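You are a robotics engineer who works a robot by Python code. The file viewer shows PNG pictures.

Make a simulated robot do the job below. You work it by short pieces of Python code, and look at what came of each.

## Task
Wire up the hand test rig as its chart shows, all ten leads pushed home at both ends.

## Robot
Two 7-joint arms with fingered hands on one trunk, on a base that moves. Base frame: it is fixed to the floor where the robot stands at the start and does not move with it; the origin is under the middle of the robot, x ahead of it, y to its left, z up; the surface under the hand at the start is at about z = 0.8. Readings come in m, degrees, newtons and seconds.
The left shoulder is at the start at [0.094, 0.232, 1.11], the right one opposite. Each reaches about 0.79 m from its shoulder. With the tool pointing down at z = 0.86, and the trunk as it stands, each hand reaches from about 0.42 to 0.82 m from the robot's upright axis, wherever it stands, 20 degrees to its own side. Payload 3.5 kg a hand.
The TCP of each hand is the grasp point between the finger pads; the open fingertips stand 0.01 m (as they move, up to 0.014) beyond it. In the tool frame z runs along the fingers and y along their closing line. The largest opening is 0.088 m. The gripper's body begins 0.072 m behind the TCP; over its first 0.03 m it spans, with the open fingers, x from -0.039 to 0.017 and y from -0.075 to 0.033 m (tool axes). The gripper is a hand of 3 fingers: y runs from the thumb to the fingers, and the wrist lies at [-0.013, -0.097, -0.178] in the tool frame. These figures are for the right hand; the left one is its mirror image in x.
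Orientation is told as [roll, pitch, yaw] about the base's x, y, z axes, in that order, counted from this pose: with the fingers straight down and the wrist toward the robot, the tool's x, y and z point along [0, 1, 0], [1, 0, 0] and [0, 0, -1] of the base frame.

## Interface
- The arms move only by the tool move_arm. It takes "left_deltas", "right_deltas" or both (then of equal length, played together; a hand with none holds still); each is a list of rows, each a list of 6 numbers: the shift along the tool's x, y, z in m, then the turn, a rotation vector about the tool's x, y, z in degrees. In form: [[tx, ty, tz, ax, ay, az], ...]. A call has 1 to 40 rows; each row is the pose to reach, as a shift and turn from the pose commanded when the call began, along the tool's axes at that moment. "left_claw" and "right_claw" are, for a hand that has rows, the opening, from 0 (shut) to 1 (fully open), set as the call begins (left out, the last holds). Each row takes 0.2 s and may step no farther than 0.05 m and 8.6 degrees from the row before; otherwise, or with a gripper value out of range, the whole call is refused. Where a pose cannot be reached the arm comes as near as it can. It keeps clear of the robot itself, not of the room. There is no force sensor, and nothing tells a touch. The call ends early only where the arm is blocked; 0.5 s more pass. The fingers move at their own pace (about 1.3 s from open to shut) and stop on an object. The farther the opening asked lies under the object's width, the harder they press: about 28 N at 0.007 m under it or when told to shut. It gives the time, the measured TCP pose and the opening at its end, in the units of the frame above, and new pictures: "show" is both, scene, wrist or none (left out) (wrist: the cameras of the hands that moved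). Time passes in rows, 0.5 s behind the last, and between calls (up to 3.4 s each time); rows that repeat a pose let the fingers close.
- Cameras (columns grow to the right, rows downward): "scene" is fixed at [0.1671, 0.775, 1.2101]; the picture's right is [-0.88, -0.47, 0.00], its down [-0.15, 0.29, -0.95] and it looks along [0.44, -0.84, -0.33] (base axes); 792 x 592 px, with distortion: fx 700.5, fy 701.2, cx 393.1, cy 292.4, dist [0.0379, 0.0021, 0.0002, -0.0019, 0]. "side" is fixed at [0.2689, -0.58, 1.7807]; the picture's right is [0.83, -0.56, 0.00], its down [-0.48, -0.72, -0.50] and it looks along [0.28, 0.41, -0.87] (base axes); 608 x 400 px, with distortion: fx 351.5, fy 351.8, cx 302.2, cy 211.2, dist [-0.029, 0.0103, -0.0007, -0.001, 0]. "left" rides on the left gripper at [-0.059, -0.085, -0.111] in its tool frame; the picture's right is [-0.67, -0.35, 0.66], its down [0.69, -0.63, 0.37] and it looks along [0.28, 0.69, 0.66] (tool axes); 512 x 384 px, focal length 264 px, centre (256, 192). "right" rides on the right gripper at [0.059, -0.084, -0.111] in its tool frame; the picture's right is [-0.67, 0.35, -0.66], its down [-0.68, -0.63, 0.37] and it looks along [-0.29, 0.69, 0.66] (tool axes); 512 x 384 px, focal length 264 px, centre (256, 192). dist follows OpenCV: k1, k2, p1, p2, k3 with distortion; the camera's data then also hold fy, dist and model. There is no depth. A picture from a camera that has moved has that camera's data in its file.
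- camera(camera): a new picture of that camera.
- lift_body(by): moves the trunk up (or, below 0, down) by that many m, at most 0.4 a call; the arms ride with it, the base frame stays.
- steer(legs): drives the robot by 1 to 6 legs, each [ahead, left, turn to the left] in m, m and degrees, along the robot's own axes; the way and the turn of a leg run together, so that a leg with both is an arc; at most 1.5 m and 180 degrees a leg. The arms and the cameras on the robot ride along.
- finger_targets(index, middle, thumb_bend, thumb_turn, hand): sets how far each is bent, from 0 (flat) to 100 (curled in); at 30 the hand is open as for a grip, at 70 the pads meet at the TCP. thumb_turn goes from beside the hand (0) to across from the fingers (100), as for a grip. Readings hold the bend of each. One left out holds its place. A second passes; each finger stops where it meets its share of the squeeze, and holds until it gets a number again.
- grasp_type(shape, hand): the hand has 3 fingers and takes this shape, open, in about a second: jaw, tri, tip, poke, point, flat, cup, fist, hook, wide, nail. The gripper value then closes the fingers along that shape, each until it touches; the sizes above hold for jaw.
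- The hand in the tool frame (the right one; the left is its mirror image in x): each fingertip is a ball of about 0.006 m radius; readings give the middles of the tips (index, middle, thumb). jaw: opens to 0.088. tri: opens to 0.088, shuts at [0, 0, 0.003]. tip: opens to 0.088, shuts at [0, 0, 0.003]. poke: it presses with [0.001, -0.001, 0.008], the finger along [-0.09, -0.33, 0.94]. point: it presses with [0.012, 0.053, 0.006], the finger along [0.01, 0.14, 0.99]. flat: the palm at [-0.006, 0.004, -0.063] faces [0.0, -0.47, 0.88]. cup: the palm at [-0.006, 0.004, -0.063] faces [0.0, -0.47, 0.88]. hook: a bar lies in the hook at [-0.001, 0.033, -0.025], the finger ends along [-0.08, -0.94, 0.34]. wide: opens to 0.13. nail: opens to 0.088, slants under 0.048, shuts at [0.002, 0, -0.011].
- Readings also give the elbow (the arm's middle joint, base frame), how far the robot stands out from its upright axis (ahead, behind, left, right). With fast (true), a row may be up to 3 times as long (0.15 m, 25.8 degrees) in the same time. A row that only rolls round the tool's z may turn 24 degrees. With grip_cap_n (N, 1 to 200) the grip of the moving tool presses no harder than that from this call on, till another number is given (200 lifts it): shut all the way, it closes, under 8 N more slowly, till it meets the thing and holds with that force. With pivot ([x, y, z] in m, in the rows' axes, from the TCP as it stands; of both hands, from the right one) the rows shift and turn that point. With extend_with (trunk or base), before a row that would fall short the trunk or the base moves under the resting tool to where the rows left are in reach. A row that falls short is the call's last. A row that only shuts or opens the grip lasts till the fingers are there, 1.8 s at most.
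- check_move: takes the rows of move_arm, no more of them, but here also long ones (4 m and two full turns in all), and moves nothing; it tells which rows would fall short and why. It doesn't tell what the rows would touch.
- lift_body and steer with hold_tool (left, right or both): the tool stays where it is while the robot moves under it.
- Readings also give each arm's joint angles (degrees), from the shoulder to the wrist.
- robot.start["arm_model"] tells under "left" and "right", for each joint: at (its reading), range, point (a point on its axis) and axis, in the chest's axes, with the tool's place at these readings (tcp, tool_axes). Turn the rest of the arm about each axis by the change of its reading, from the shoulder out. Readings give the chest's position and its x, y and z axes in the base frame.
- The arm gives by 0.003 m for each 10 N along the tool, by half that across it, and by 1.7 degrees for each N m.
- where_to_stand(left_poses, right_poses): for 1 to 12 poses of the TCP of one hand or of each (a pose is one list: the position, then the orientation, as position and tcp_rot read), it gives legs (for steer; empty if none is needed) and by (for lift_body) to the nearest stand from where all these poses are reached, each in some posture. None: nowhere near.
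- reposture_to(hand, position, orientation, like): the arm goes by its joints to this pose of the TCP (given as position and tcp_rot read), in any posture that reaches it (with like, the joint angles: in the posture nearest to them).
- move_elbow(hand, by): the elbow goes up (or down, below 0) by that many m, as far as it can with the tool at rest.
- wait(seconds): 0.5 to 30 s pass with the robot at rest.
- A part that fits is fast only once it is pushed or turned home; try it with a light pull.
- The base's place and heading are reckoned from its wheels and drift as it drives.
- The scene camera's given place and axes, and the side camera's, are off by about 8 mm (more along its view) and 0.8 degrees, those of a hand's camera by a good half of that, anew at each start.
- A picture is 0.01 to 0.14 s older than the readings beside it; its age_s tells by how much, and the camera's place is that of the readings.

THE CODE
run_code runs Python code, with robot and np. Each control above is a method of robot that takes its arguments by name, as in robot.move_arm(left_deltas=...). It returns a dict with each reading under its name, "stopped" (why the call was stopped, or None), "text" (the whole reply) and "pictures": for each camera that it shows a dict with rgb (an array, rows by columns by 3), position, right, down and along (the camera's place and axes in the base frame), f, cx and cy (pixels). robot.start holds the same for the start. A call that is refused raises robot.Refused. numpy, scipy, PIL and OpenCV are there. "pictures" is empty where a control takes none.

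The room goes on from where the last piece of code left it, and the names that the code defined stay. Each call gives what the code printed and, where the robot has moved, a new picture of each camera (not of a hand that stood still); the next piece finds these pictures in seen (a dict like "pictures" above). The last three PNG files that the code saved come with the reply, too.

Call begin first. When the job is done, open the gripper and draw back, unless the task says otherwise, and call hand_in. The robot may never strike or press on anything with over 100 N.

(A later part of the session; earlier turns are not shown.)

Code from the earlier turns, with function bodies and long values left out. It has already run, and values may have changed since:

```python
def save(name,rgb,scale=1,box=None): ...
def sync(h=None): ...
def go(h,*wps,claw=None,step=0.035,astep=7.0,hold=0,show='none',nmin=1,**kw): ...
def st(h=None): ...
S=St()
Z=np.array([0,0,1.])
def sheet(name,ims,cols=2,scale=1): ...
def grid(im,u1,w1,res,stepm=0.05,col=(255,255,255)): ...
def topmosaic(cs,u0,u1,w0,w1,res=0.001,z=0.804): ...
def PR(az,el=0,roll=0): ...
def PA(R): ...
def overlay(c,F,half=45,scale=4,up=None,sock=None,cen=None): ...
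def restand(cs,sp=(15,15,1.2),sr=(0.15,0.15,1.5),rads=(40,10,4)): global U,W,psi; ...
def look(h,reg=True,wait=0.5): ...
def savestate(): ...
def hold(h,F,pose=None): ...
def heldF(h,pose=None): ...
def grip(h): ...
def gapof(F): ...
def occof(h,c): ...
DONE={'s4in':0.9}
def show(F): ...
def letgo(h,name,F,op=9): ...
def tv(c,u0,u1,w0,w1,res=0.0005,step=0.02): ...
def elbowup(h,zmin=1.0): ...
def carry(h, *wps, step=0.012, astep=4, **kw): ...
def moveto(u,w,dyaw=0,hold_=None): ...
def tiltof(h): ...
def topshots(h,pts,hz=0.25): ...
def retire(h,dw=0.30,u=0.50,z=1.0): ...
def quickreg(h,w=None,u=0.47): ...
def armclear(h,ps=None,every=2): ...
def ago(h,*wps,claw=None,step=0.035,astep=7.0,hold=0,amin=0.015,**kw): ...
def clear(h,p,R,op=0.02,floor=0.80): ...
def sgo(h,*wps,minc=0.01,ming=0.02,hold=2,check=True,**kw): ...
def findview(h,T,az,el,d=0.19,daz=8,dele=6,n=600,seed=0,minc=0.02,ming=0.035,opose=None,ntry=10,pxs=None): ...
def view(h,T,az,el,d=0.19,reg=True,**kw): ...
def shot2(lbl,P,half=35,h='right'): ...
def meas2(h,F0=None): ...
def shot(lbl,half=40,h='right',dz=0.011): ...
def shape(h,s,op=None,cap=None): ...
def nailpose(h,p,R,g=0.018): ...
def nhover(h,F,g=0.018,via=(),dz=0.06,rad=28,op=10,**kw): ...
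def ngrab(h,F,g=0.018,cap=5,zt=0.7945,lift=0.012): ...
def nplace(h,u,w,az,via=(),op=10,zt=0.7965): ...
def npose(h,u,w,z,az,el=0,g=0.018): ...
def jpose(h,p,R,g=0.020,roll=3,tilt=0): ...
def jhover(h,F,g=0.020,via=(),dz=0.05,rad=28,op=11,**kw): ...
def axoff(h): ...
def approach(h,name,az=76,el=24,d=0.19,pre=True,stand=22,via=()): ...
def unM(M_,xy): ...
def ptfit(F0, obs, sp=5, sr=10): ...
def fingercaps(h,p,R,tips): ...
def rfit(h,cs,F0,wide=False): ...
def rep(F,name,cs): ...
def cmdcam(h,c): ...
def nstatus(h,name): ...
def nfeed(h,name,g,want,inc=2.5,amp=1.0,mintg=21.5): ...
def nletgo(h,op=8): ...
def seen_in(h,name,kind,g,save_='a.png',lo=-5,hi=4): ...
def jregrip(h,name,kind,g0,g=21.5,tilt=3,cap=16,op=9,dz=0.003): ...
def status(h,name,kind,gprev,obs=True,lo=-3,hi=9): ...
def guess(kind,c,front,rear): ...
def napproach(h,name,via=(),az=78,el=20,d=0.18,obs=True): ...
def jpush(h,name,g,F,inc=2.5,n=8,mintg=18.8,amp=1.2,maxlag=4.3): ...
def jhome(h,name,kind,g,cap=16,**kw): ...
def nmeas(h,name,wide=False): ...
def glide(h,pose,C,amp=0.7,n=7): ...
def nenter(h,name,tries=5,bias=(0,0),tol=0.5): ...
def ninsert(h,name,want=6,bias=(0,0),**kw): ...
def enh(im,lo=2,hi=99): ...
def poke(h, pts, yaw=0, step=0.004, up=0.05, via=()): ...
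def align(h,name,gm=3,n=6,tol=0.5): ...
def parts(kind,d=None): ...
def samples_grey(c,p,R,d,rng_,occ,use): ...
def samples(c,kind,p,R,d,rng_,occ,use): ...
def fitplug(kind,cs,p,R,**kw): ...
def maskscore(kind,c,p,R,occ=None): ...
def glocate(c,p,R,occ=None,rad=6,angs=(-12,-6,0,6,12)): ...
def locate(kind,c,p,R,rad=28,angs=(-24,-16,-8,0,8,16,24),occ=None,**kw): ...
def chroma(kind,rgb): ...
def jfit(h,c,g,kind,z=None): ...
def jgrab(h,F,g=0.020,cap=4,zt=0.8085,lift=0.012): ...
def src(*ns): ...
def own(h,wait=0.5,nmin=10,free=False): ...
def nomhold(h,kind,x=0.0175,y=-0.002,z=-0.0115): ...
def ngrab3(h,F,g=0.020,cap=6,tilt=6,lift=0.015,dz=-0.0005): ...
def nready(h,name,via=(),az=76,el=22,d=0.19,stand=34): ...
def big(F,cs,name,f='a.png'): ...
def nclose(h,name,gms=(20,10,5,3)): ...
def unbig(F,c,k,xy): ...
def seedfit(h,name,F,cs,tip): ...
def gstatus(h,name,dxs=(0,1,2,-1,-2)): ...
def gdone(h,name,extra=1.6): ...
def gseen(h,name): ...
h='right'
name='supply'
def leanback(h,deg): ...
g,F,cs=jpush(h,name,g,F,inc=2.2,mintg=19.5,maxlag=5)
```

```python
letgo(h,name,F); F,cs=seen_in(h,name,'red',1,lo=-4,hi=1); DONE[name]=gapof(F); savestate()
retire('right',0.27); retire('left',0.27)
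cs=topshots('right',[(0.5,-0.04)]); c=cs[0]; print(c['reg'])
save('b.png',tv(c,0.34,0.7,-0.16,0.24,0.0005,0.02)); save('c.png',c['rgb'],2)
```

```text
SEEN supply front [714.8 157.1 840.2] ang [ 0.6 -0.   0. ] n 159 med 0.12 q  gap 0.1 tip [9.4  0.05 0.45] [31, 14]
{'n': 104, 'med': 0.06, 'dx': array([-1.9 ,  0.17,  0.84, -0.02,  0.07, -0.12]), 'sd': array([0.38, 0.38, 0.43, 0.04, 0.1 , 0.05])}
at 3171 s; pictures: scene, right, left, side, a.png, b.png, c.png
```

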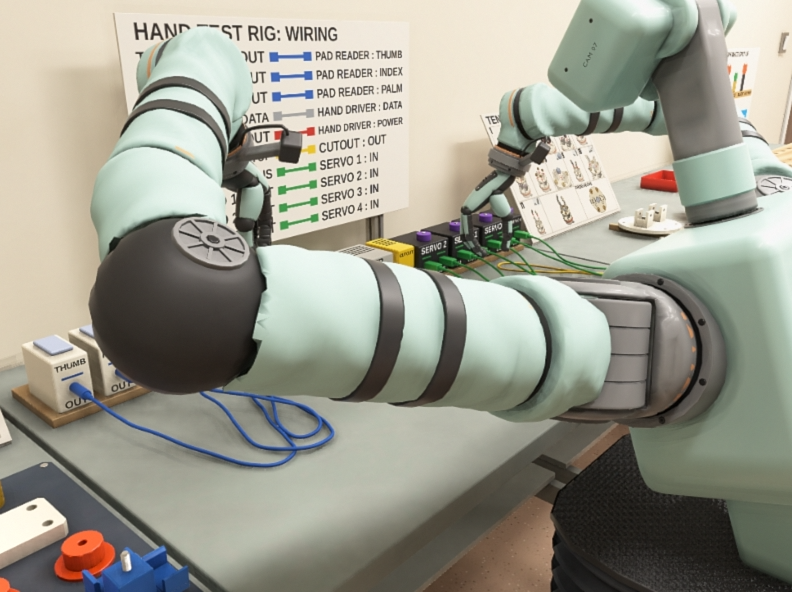

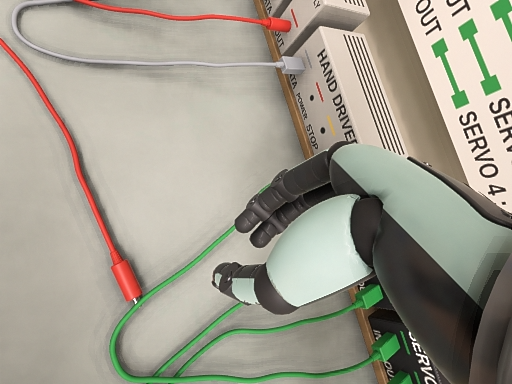

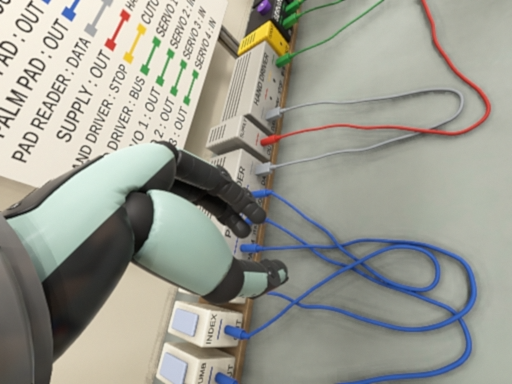

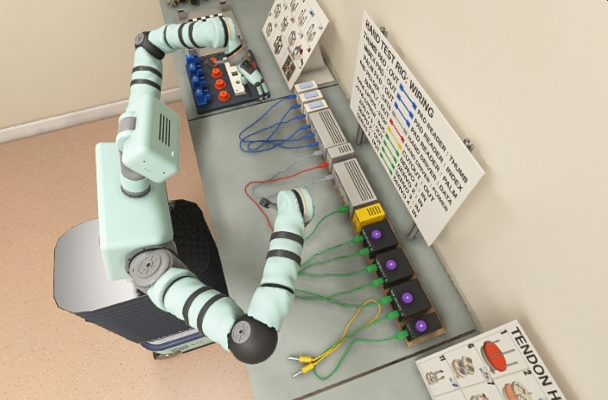

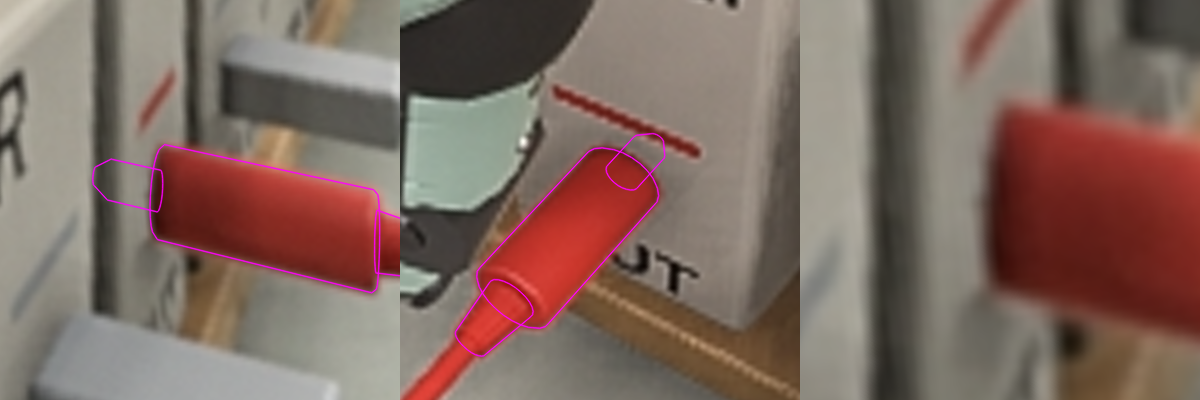

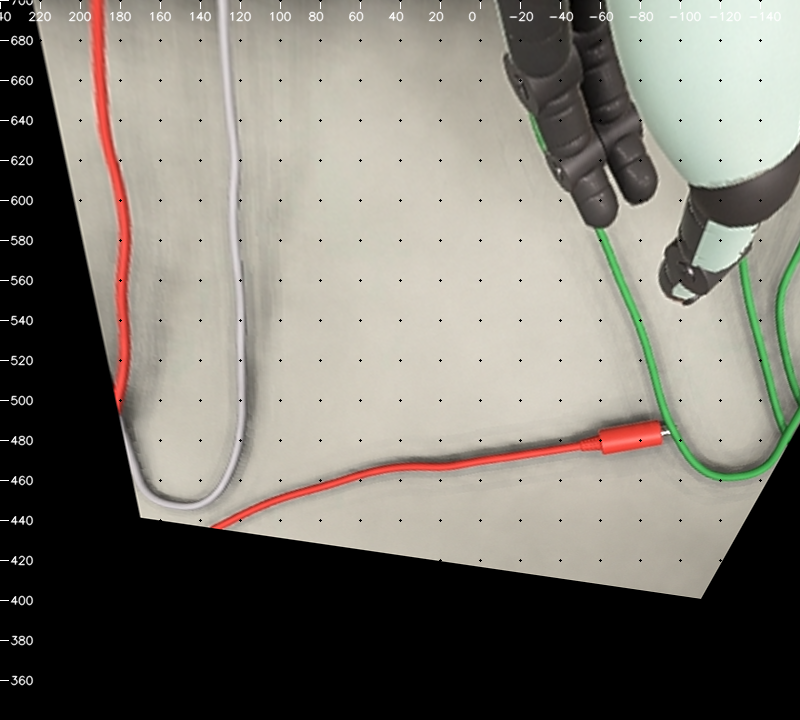

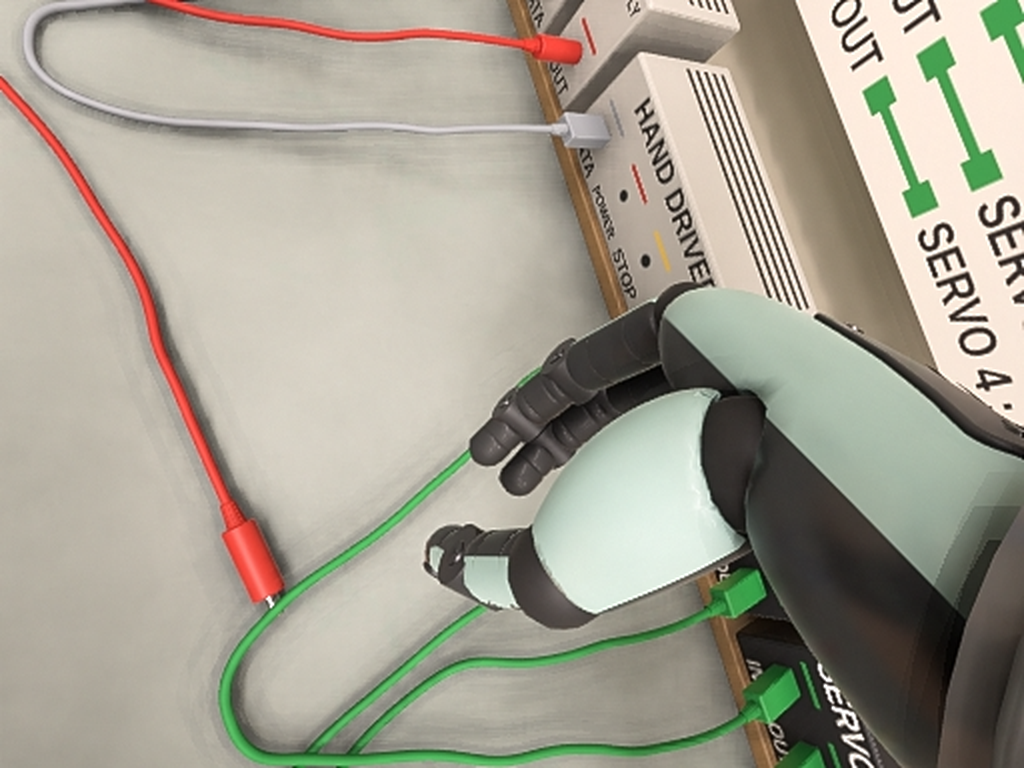

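```python
code='''
def ngrab3(h,F,g=0.020,cap=6,tilt=6,lift=0.015,dz=-0.0005,back=0):
    a=PA(F['R']); C=F['p']-F['R'][:,0]*g+Z*dz; Re=PR(a[0],a[1]+tilt); gp,gR=nailpose(h,C+Re[:,0]*g,Re,g)
    sgo(h,(gp+Z*0.03,gR),step=0.012,astep=4,minc=-0.005,hold=1); own(h,free=True); go(h,(gp+Z*0.02,gR),step=0.005); go(h,(gp,gR),step=0.004,hold=1)
    go(h,(None,None),claw=0,hold=8,grip_cap_n=cap); hold(h,F); b=-F['R'][:,0]*back
    go(h,*([(gp+Z*0.002,gR),(gp+Z*0.002+b,gR)] if back else []),(gp+Z*lift+b,gR),step=0.004,hold=1)
    c=own(h); F0=heldF(h); Fb=fitplug(F['kind'],[c],F0['p'],F0['R'],sp=(2,2,0.7),sr=(4,4,4),use=(0,2),occ=occof(h,c)); hold(h,Fb); print('nheld',show(Fb),(S.held[h]['p']*1000).round(1),grip(h),tiltof(h)); return c,Fb
'''
open('lib61.py','w').write(code); exec(code)
R1=guess('red',c,(133,296),(120,264)); R1=locate('red',c,R1['p'],R1['R'],8); print(show(R1))
elbowup('left',1.08); moveto(-0.04,0.04); quickreg('right')
c,R1=nhover(h,R1,g=0.022,rad=10); ims=[overlay(c,R1,60,4)]
if R1['n']>60:
    c,Fb=ngrab3(h,R1,tilt=9,g=0.023,back=0.018); ims.append(overlay(c,Fb,60,4))
sheet('a.png',ims,2); st(h)
```

```text
front [484.1 -89.7 806.2] ang [-80.1  -0.    0. ] n 123 med 0.07 q 1.11
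base [-0.039  0.038 -0.605]
restand {'n': 140, 'med': 0.08, 'dx': array([ 0.62,  1.88,  0.29,  0.01,  0.06, -0.02]), 'sd': array([0.29, 0.19, 0.43, 0.02, 0.1 , 0.03])}
nhover front [484.4 -89.6 806.2] ang [-80.1  -0.    0. ] n 122 med 0.05 q 1.1 reg 104
nheld front [480.4 -71.6 819.7] ang [-79.5  -0.9  -0.2] n 70 med 0.07 q  [-20.5  -1.3  -7.6] (0.009, [[2.7, 8.3, -11.4], [-6.1, -1.5, -46.4], [1.4, -13.1, -11.8]], [74.0, 98.0, 50.0, 100.0]) 9.892769286699874
right [0.4461, -0.1811, 0.8103] [-9.0, 0.2, -6.4] w 0.009 q [119.3, 58.6, -93.4, 128.0, 85.9, -93.2, 117.4] elb [0.2523, -0.4109, 1.0771]
at 3192 s; pictures: scene, right, left, side, a.png
```

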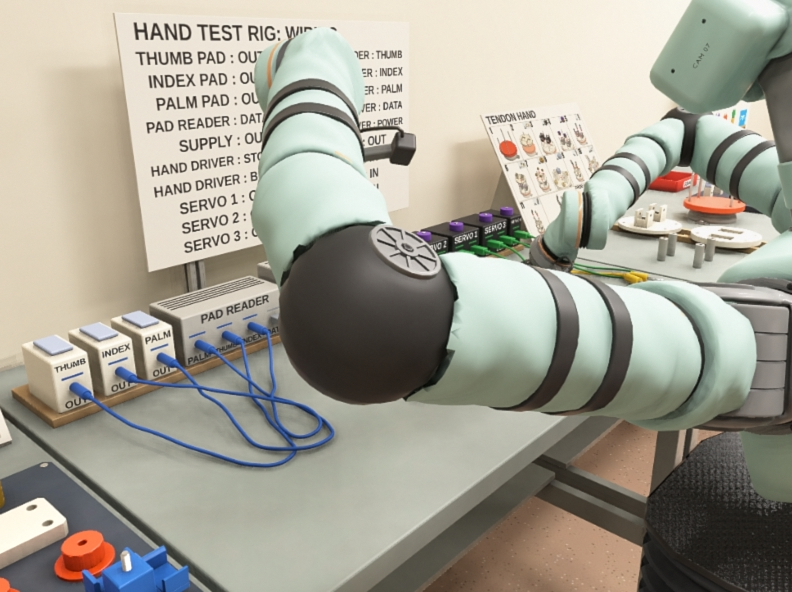

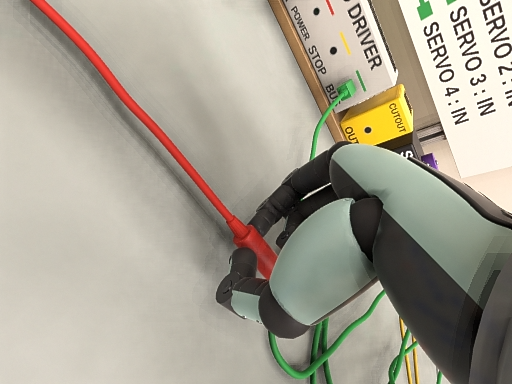

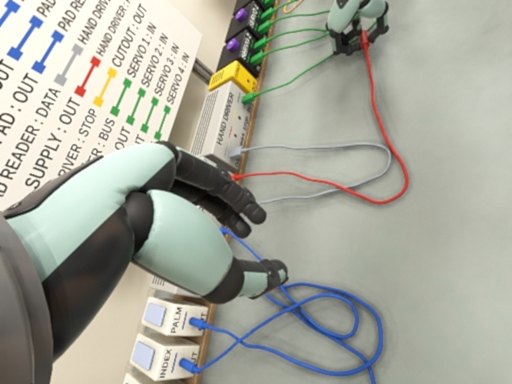

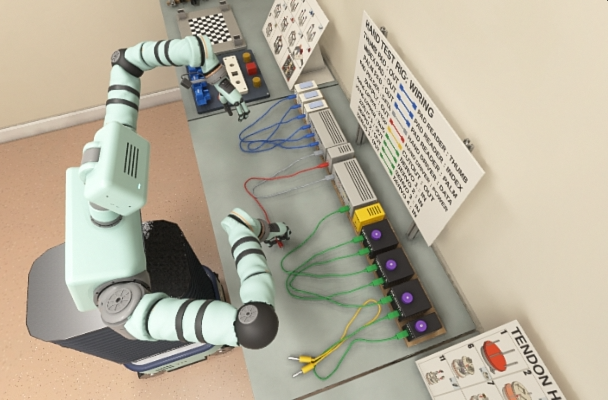

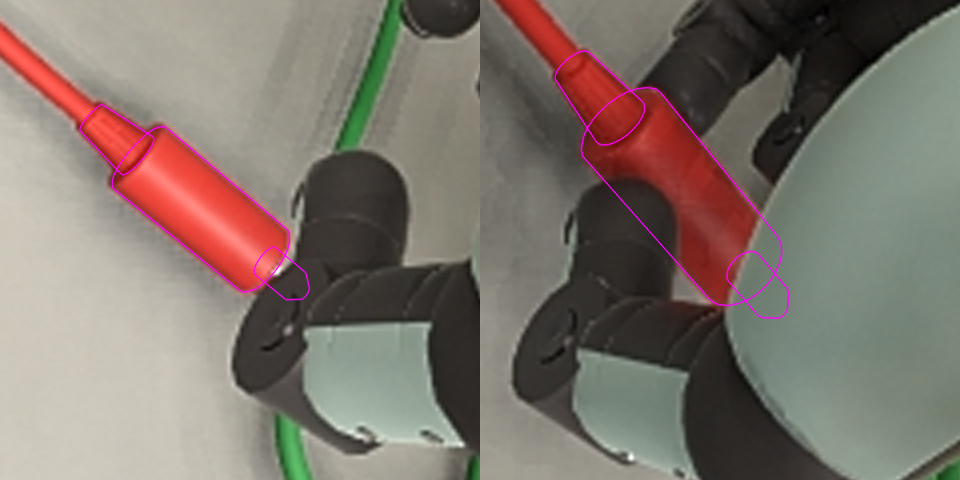

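```python
carry(h,(482,-60,865,-72),(540,0,880,-30),(590,45,870,-8))
elbowup('right',1.03); moveto(0.035,0.03,hold_='right')
restand([look('left',False),look('right',False,wait=0)]); sync()
name='d_power'; S.roll=7
F,cs=nready(h,name,az=79,el=22)
```

```text
base [ 0.037  0.029 -0.325]
restand {'n': 29, 'med': 0.08, 'dx': array([ 0.84, -0.23,  0.24, -0.01, -0.03, -0.14]), 'sd': array([0.69, 1.54, 0.65, 0.14, 0.12, 0.17])}
restand {'n': 35, 'med': 0.1, 'dx': array([-0.95, -2.6 , -0.76, -0.08,  0.03,  0.15]), 'sd': array([0.85, 1.61, 0.53, 0.11, 0.13, 0.38])}
 reg [35, 69] n 140 inl 115 tip [-33.93  -1.63   3.56] ang [-1.1  6.5  7.2] voff [0.1 0. ]
obs [649. 243. 925.] tilt 3.3 [-21.1  -1.5  -9.6] 0.0084
at 3209 s; pictures: scene, right, left, side, a.png
```

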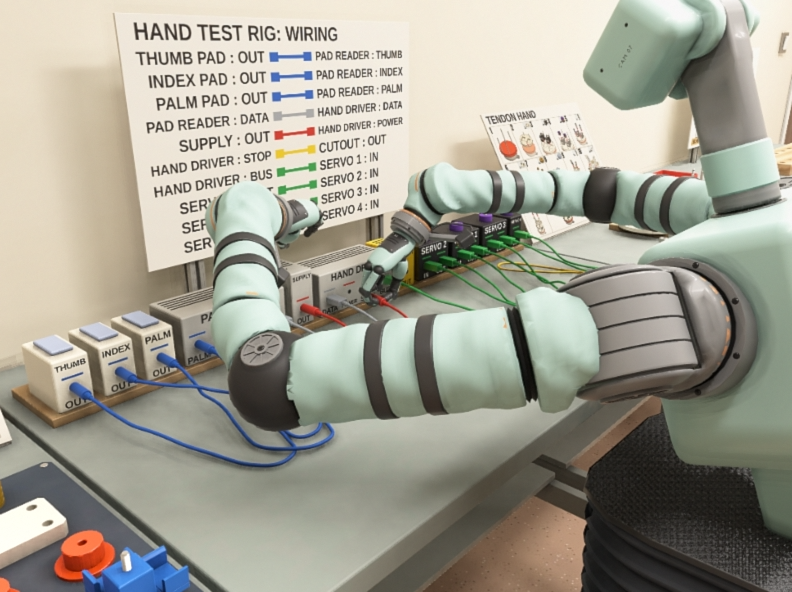

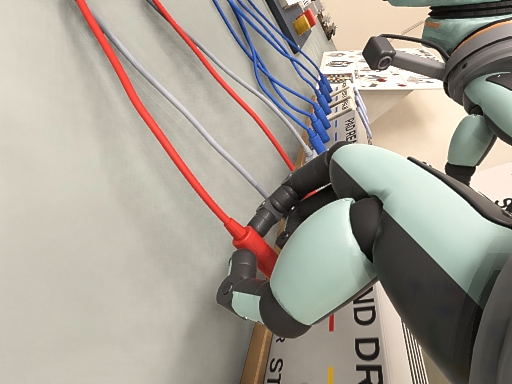

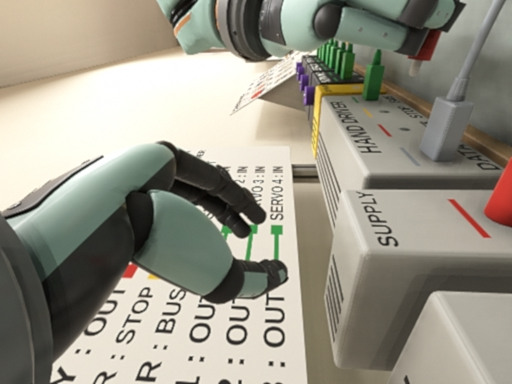

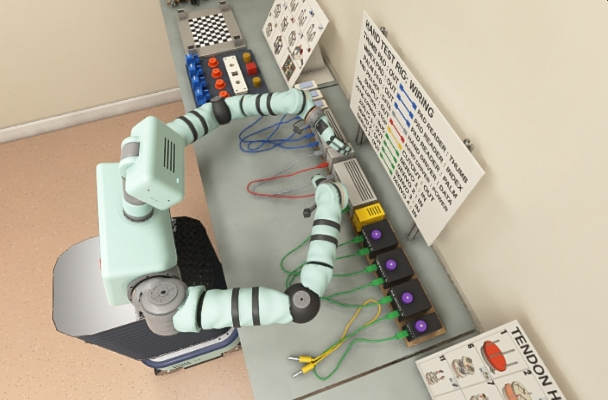

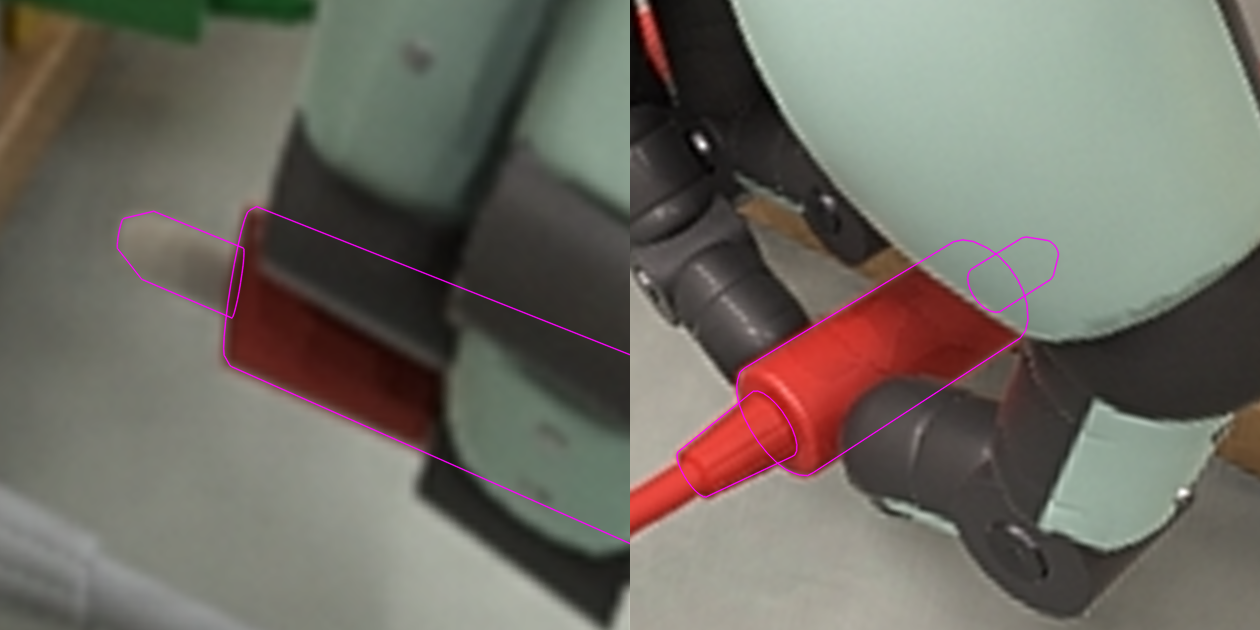

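```python
F,cs=nclose(h,name); big(F,cs,name,'b.png'); r=None
if F['inl']>60 and tiltof(h)>-4:
    r=nenter(h,name,bias=(0.1,0.4),tries=4)
if r is not None:
    g,F,cs=nfeed(h,name,r[0],4.0,inc=2.0,mintg=22); print(g)
big(F,cs,name)
```

```text
reg [29, 63] n 134 inl 110 tip [-20.28   0.29   0.68] ang [0.6 0.6 6.8] voff [0.1 0.1]
 reg [35, 49] n 140 inl 107 tip [-9.84  0.04 -0.05] ang [0.  0.3 7.1] voff [0.1 0.1]
 reg [36, 36] n 131 inl 98 tip [-5.52 -0.28 -0.89] ang [ 0.6 -0.4  7.1] voff [0.1 0.1]
 reg [38, 37] n 122 inl 100 tip [-2.72 -0.38  0.66] ang [-1.1  1.4  7.1] voff [0.3 0.3]
tilt 1.5 [-21.5  -1.4 -10.4] 0.0084
 reg [32, 35] n 125 inl 105 tip [-2.81  0.67  1.44] ang [0.  0.6 7.1] voff [0.3 0.3]
 reg [32, 32] n 121 inl 98 tip [-1.2   0.61 -0.35] ang [0.  0.3 7.1] voff [0.2 0.2]
 reg [31, 31] n 123 inl 81 tip [-1.88 -0.33  1.09] ang [-0.4  0.5  7. ] voff [0.1 0.1]
 reg [30, 35] n 124 inl 99 tip [-3.23  0.78  1.61] ang [2.2 0.2 7.1] voff [0.2 0.2]
 reg [34, 32] n 123 inl 98 tip [-2.13 -0.43 -0.27] ang [ 0.2 -0.   7.1] voff [0.2 0.2]
 tcp gap 29.5 e [-0.6  0.7  0.5] | plug gap 8.9 tip [0.56 0.53 0.14] ang [ 1.  -0.3  7. ] inl 102 inhand [-20.6  -0.5 -10.8] w 0.0083
 tcp gap 27.5 e [ 0.8  0.4 -0.7] | plug gap 7.8 tip [1.73 0.79 0.02] ang [0.7 1.1 6.8] inl 103 inhand [-19.8  -0.6 -11.2] w 0.0071
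 tcp gap 26.4 e [-0.9 -0.5  0. ] | plug gap 7.2 tip [2.33 0.61 0.02] ang [1.6 0.9 7.1] inl 110 inhand [-19.3  -0.3 -11.2] w 0.0076
 tcp gap 24.4 e [-0.   0.7 -0.5] | plug gap 5.9 tip [ 3.56  0.94 -0.11] ang [0.7 1.8 7.1] inl 105 inhand [-18.6  -0.6 -11.4] w 0.0076
 tcp gap 22.4 e [-0.  -0.   0.9] | plug gap 5.3 tip [ 4.19  0.9  -0.  ] ang [0.5 0.5 7.1] inl 115 inhand [-17.3  -0.7 -10.7] w 0.007
5.3
at 3236 s; pictures: scene, right, side, b.png, a.png
```

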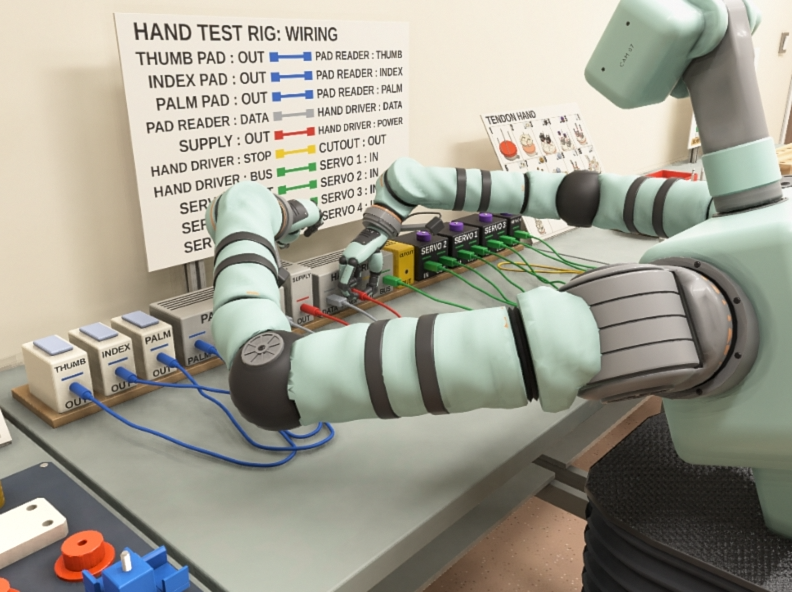

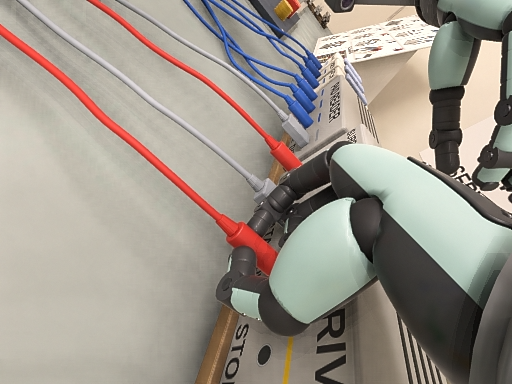

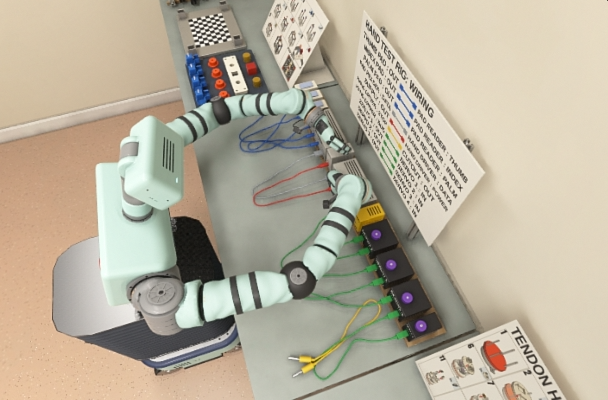

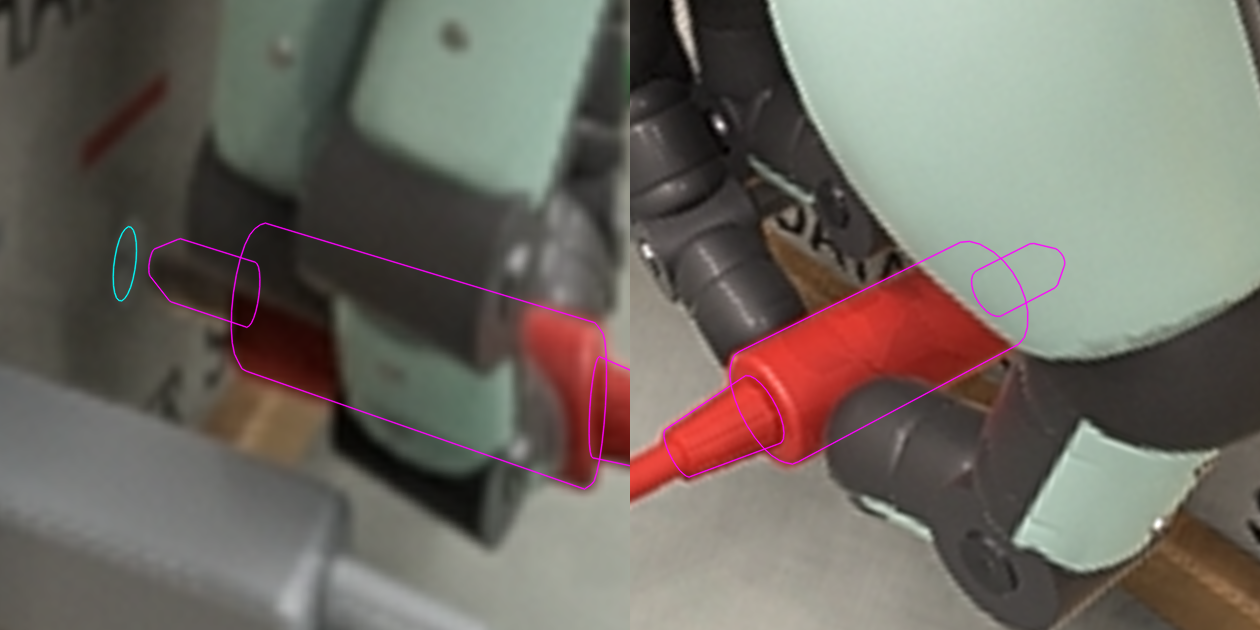

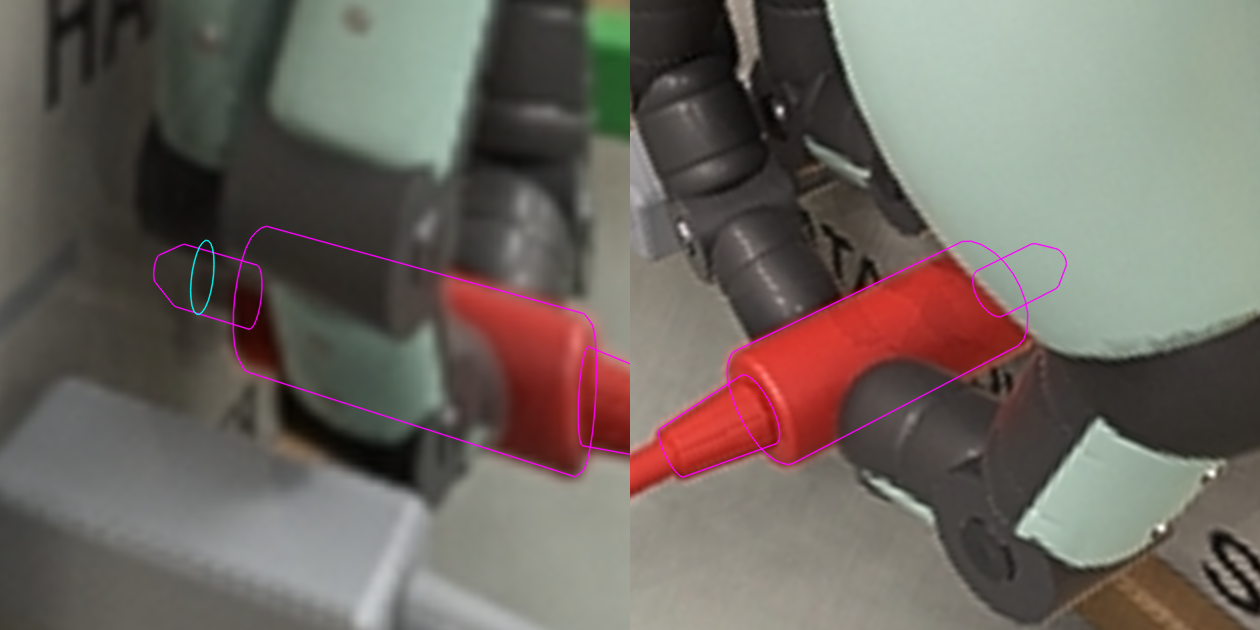

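```python
S.roll=0
nletgo(h,op=7); F,cs=seen_in(h,name,'red',round(g),save_='b.png'); g=gapof(F)
if F['inl']>=50 and g<=7:
    g,F,cs=jregrip(h,name,'red',g,g=22,cap=28,dz=0.0003); print(grip(h))
    g,F,cs=jpush(h,name,g,F,inc=2.2,mintg=19.3,maxlag=5); print(grip(h))
    letgo(h,name,F); F,cs=seen_in(h,name,'red',max(1,round(g)),lo=-4,hi=3); DONE[name]=gapof(F); savestate()
```

```text
SEEN d_power front [709.5  61.6 840. ] ang [-1.9  1.3  0. ] n 136 med 0.10 q  gap 5.4 tip [4.13 0.27 0.47] [54, 15]
 regrip e (array([ 1.4, -1.1,  0.2]), array([ 0.19, -0.02, -0.15]))
 tcp gap 27.6 lag [-0.2  0.2 -0.3] | plug gap 5.9 off [0.1 0.3] ang [ 1.5  0.2 -0. ] n 91 w 0.0073 reg [46, 29]
(0.0073, [[3.5, 8.0, 2.6], [-8.7, 8.9, 4.7], [0.3, -11.5, 1.9]], [68.0, 67.0, 65.0, 100.0])
 tcp gap 26.3 lag [-1.1  0.8 -0.7] | plug gap 5.7 off [0.2 0.2] ang [-0.2  1.   0. ] n 88 w 0.0075 reg [45, 26]
 tcp gap 24.9 lag [-1.9  1.7 -1.1] | plug gap 4.9 off [0.3 0.3] ang [-1.7  0.2  0. ] n 93 w 0.0082 reg [43, 27]
 tcp gap 22.1 lag [-1.3  0.6 -0.9] | plug gap 1.7 off [0.3 0.3] ang [ 0.1 -0.5  0. ] n 91 w 0.0082 reg [43, 27]
 tcp gap 20.6 lag [-2.   0.5 -1.2] | plug gap 0.3 off [0.2 0.3] ang [ 0.8 -0.3  0. ] n 95 w 0.0083 reg [43, 23]
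 tcp gap 19.9 lag [-2.5  0.5 -1.4] | plug gap 0.4 off [0.3 0.3] ang [ 0.8 -0.2  0. ] n 93 w 0.0083 reg [41, 22]
(0.0083, [[4.9, 7.6, 3.3], [-10.3, 8.1, 3.0], [1.0, -10.5, 2.2]], [69.0, 68.0, 65.0, 100.0])
SEEN d_power front [714.7  61.  840.1] ang [-0.  -0.2 -0. ] n 163 med 0.08 q  gap 0.1 tip [ 9.36 -0.07  0.32] [50, 25]
at 3271 s; pictures: scene, right, side, b.png, a.png
```

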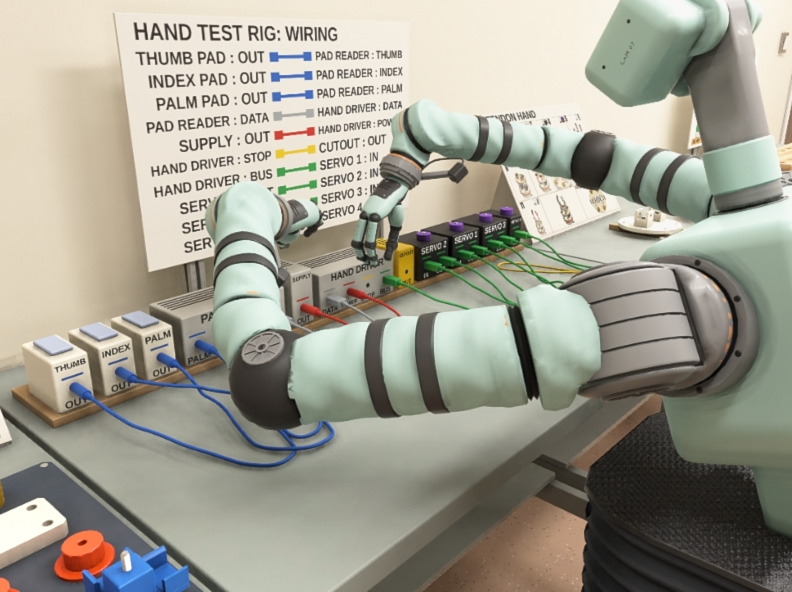

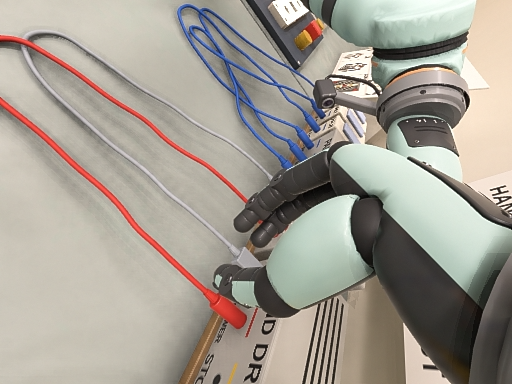

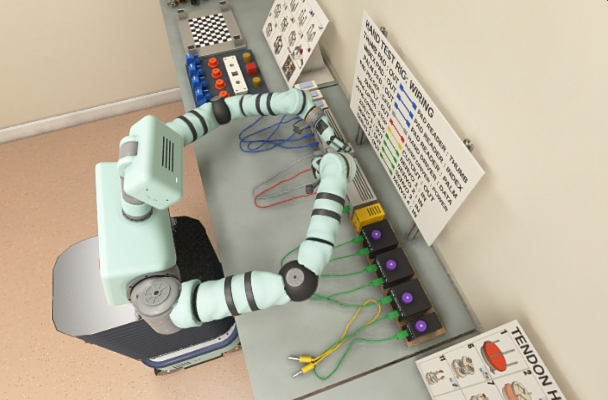

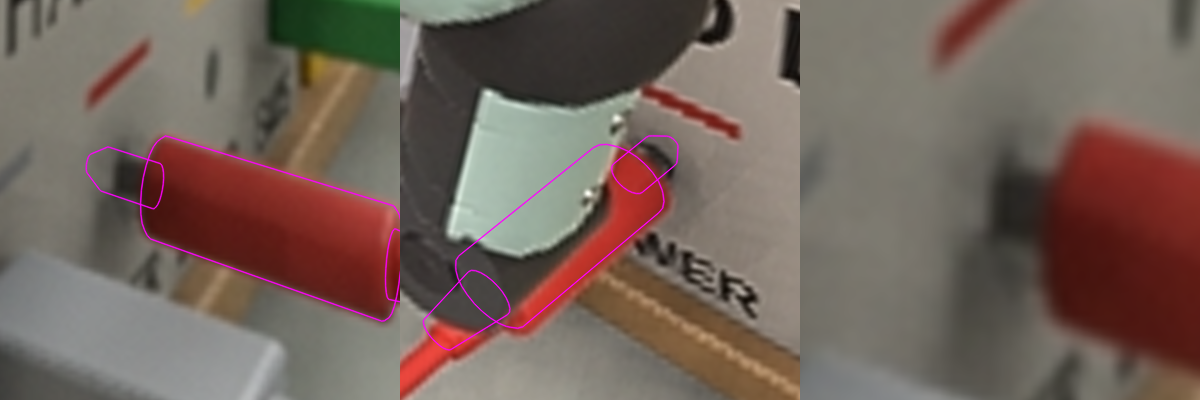

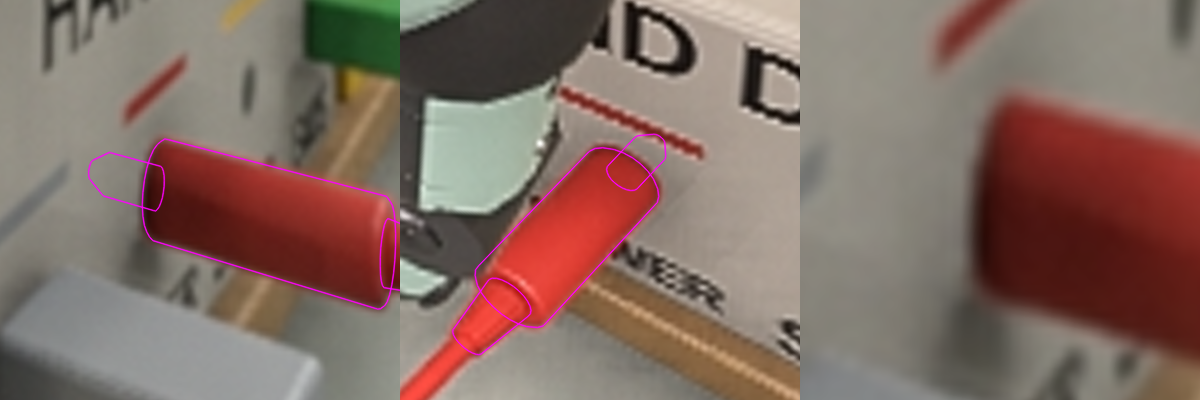

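```python
retire('right',0.27); retire('left',0.27); elbowup('right',1.08)
moveto(-0.08,-0.30); quickreg('left')
retire('left',0.27)
cs=topshots('right',[(0.44,-0.38),(0.56,-0.36)]); retire('right',0.27); cs+=topshots('left',[(0.44,-0.33),(0.54,-0.30)])
print([c['reg']['n'] for c in cs])
im=topmosaic(cs,0.30,0.72,-0.56,-0.12,0.0005); save('a.png',grid(im,0.72,-0.12,0.0005,0.02)); sheet('b.png',[c['rgb'] for c in cs],2,1.5)
```

```text
base [-0.086 -0.302 -0.52 ]
restand {'n': 132, 'med': 0.14, 'dx': array([-1.19,  3.55,  0.39,  0.09,  0.03, -0.04]), 'sd': array([0.29, 0.22, 0.44, 0.02, 0.1 , 0.03])}
[63, 62, 22, 75]
at 3302 s; pictures: scene, right, left, side, a.png, b.png
```

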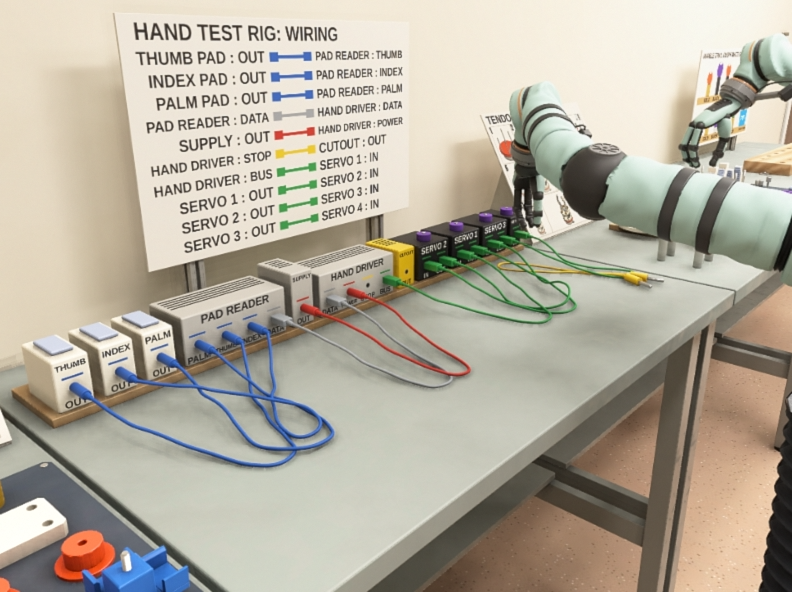

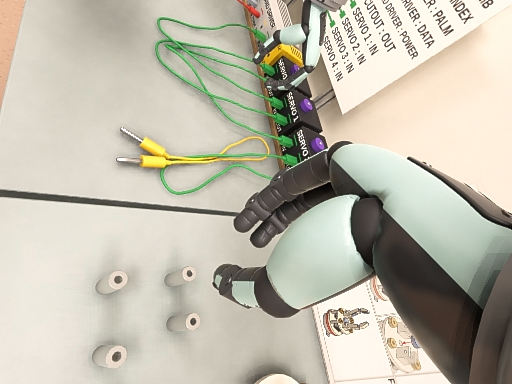

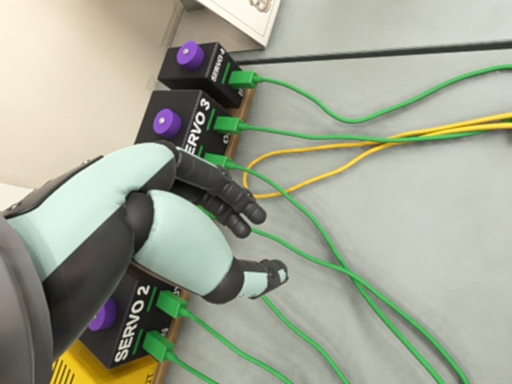

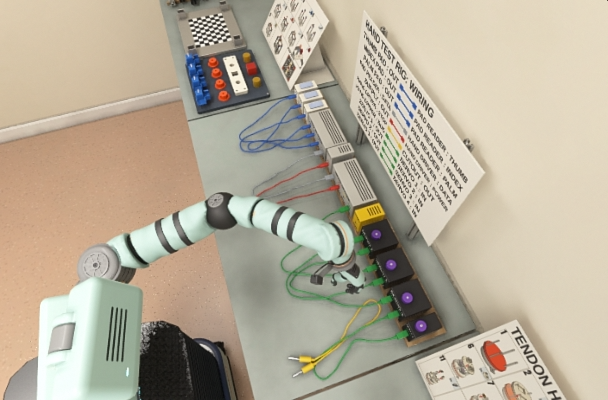

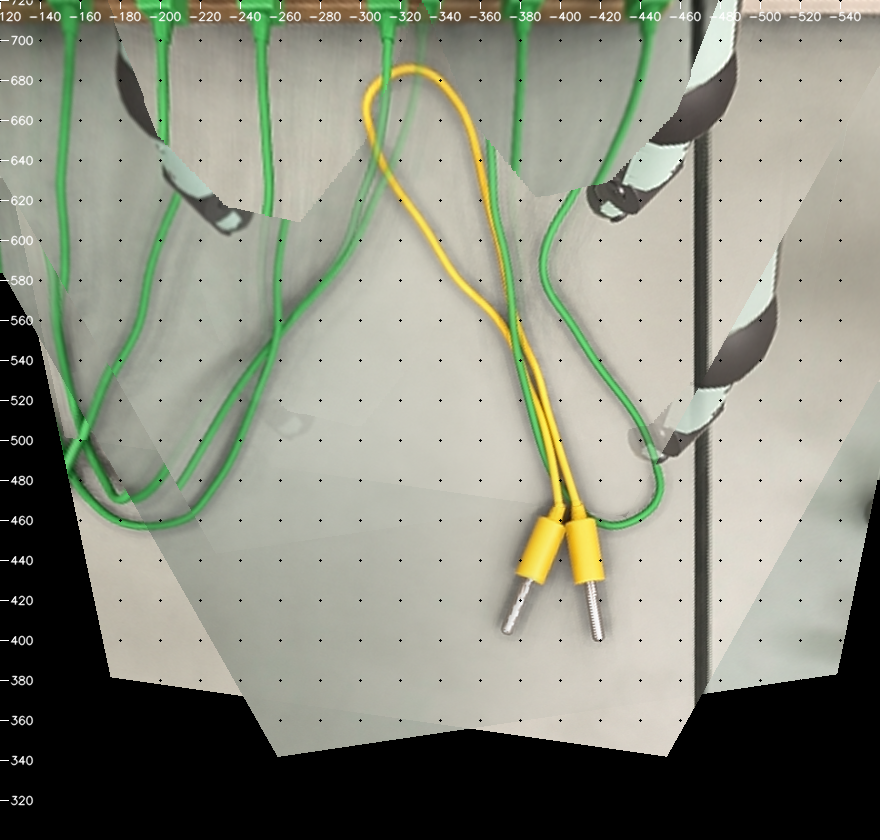

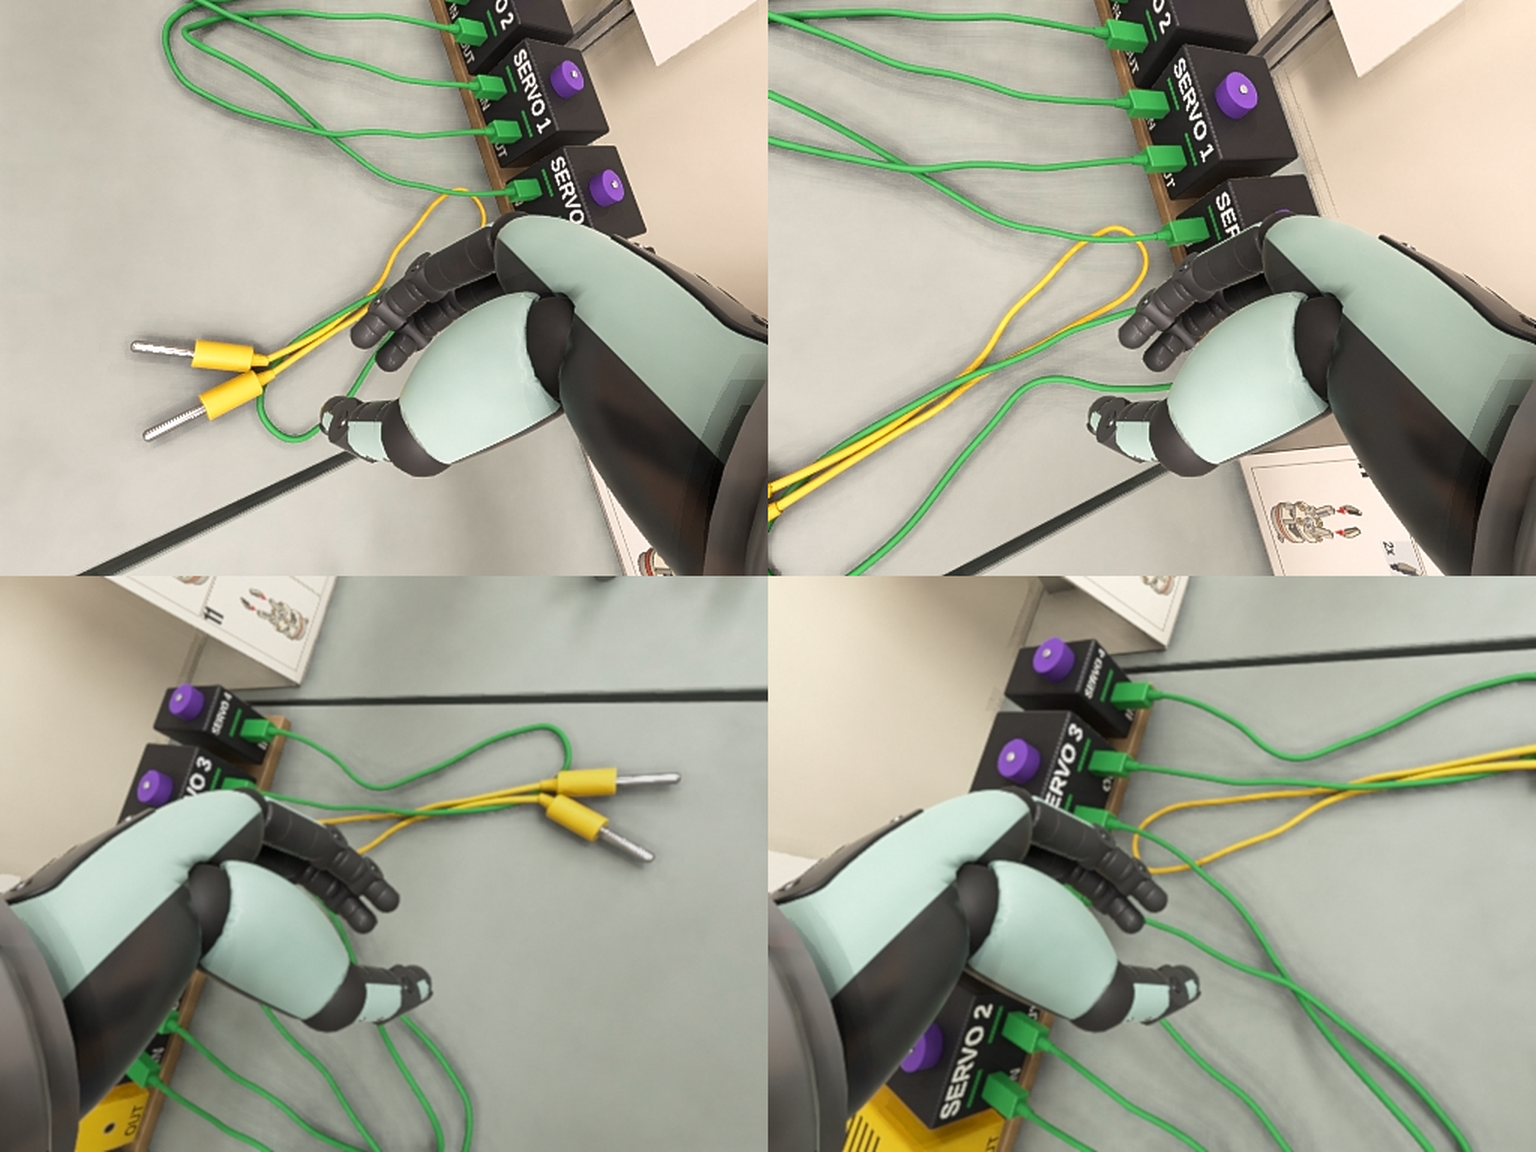

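```python
c1,c2=poke('left',[(407,-397,1.5),(416,-380,1.5),(427,-366,1.5),(438,-356,1.5)],yaw=45)
sheet('a.png',[c1['rgb'],c2['rgb']],2,1.3); save('b.png',tv(c2,0.34,0.6,-0.5,-0.24,0.0004,0.02))
```

```text
poke tip [-2.  -0.3  1.4] reg 0
at 3314 s; pictures: scene, left, side, a.png, b.png
```

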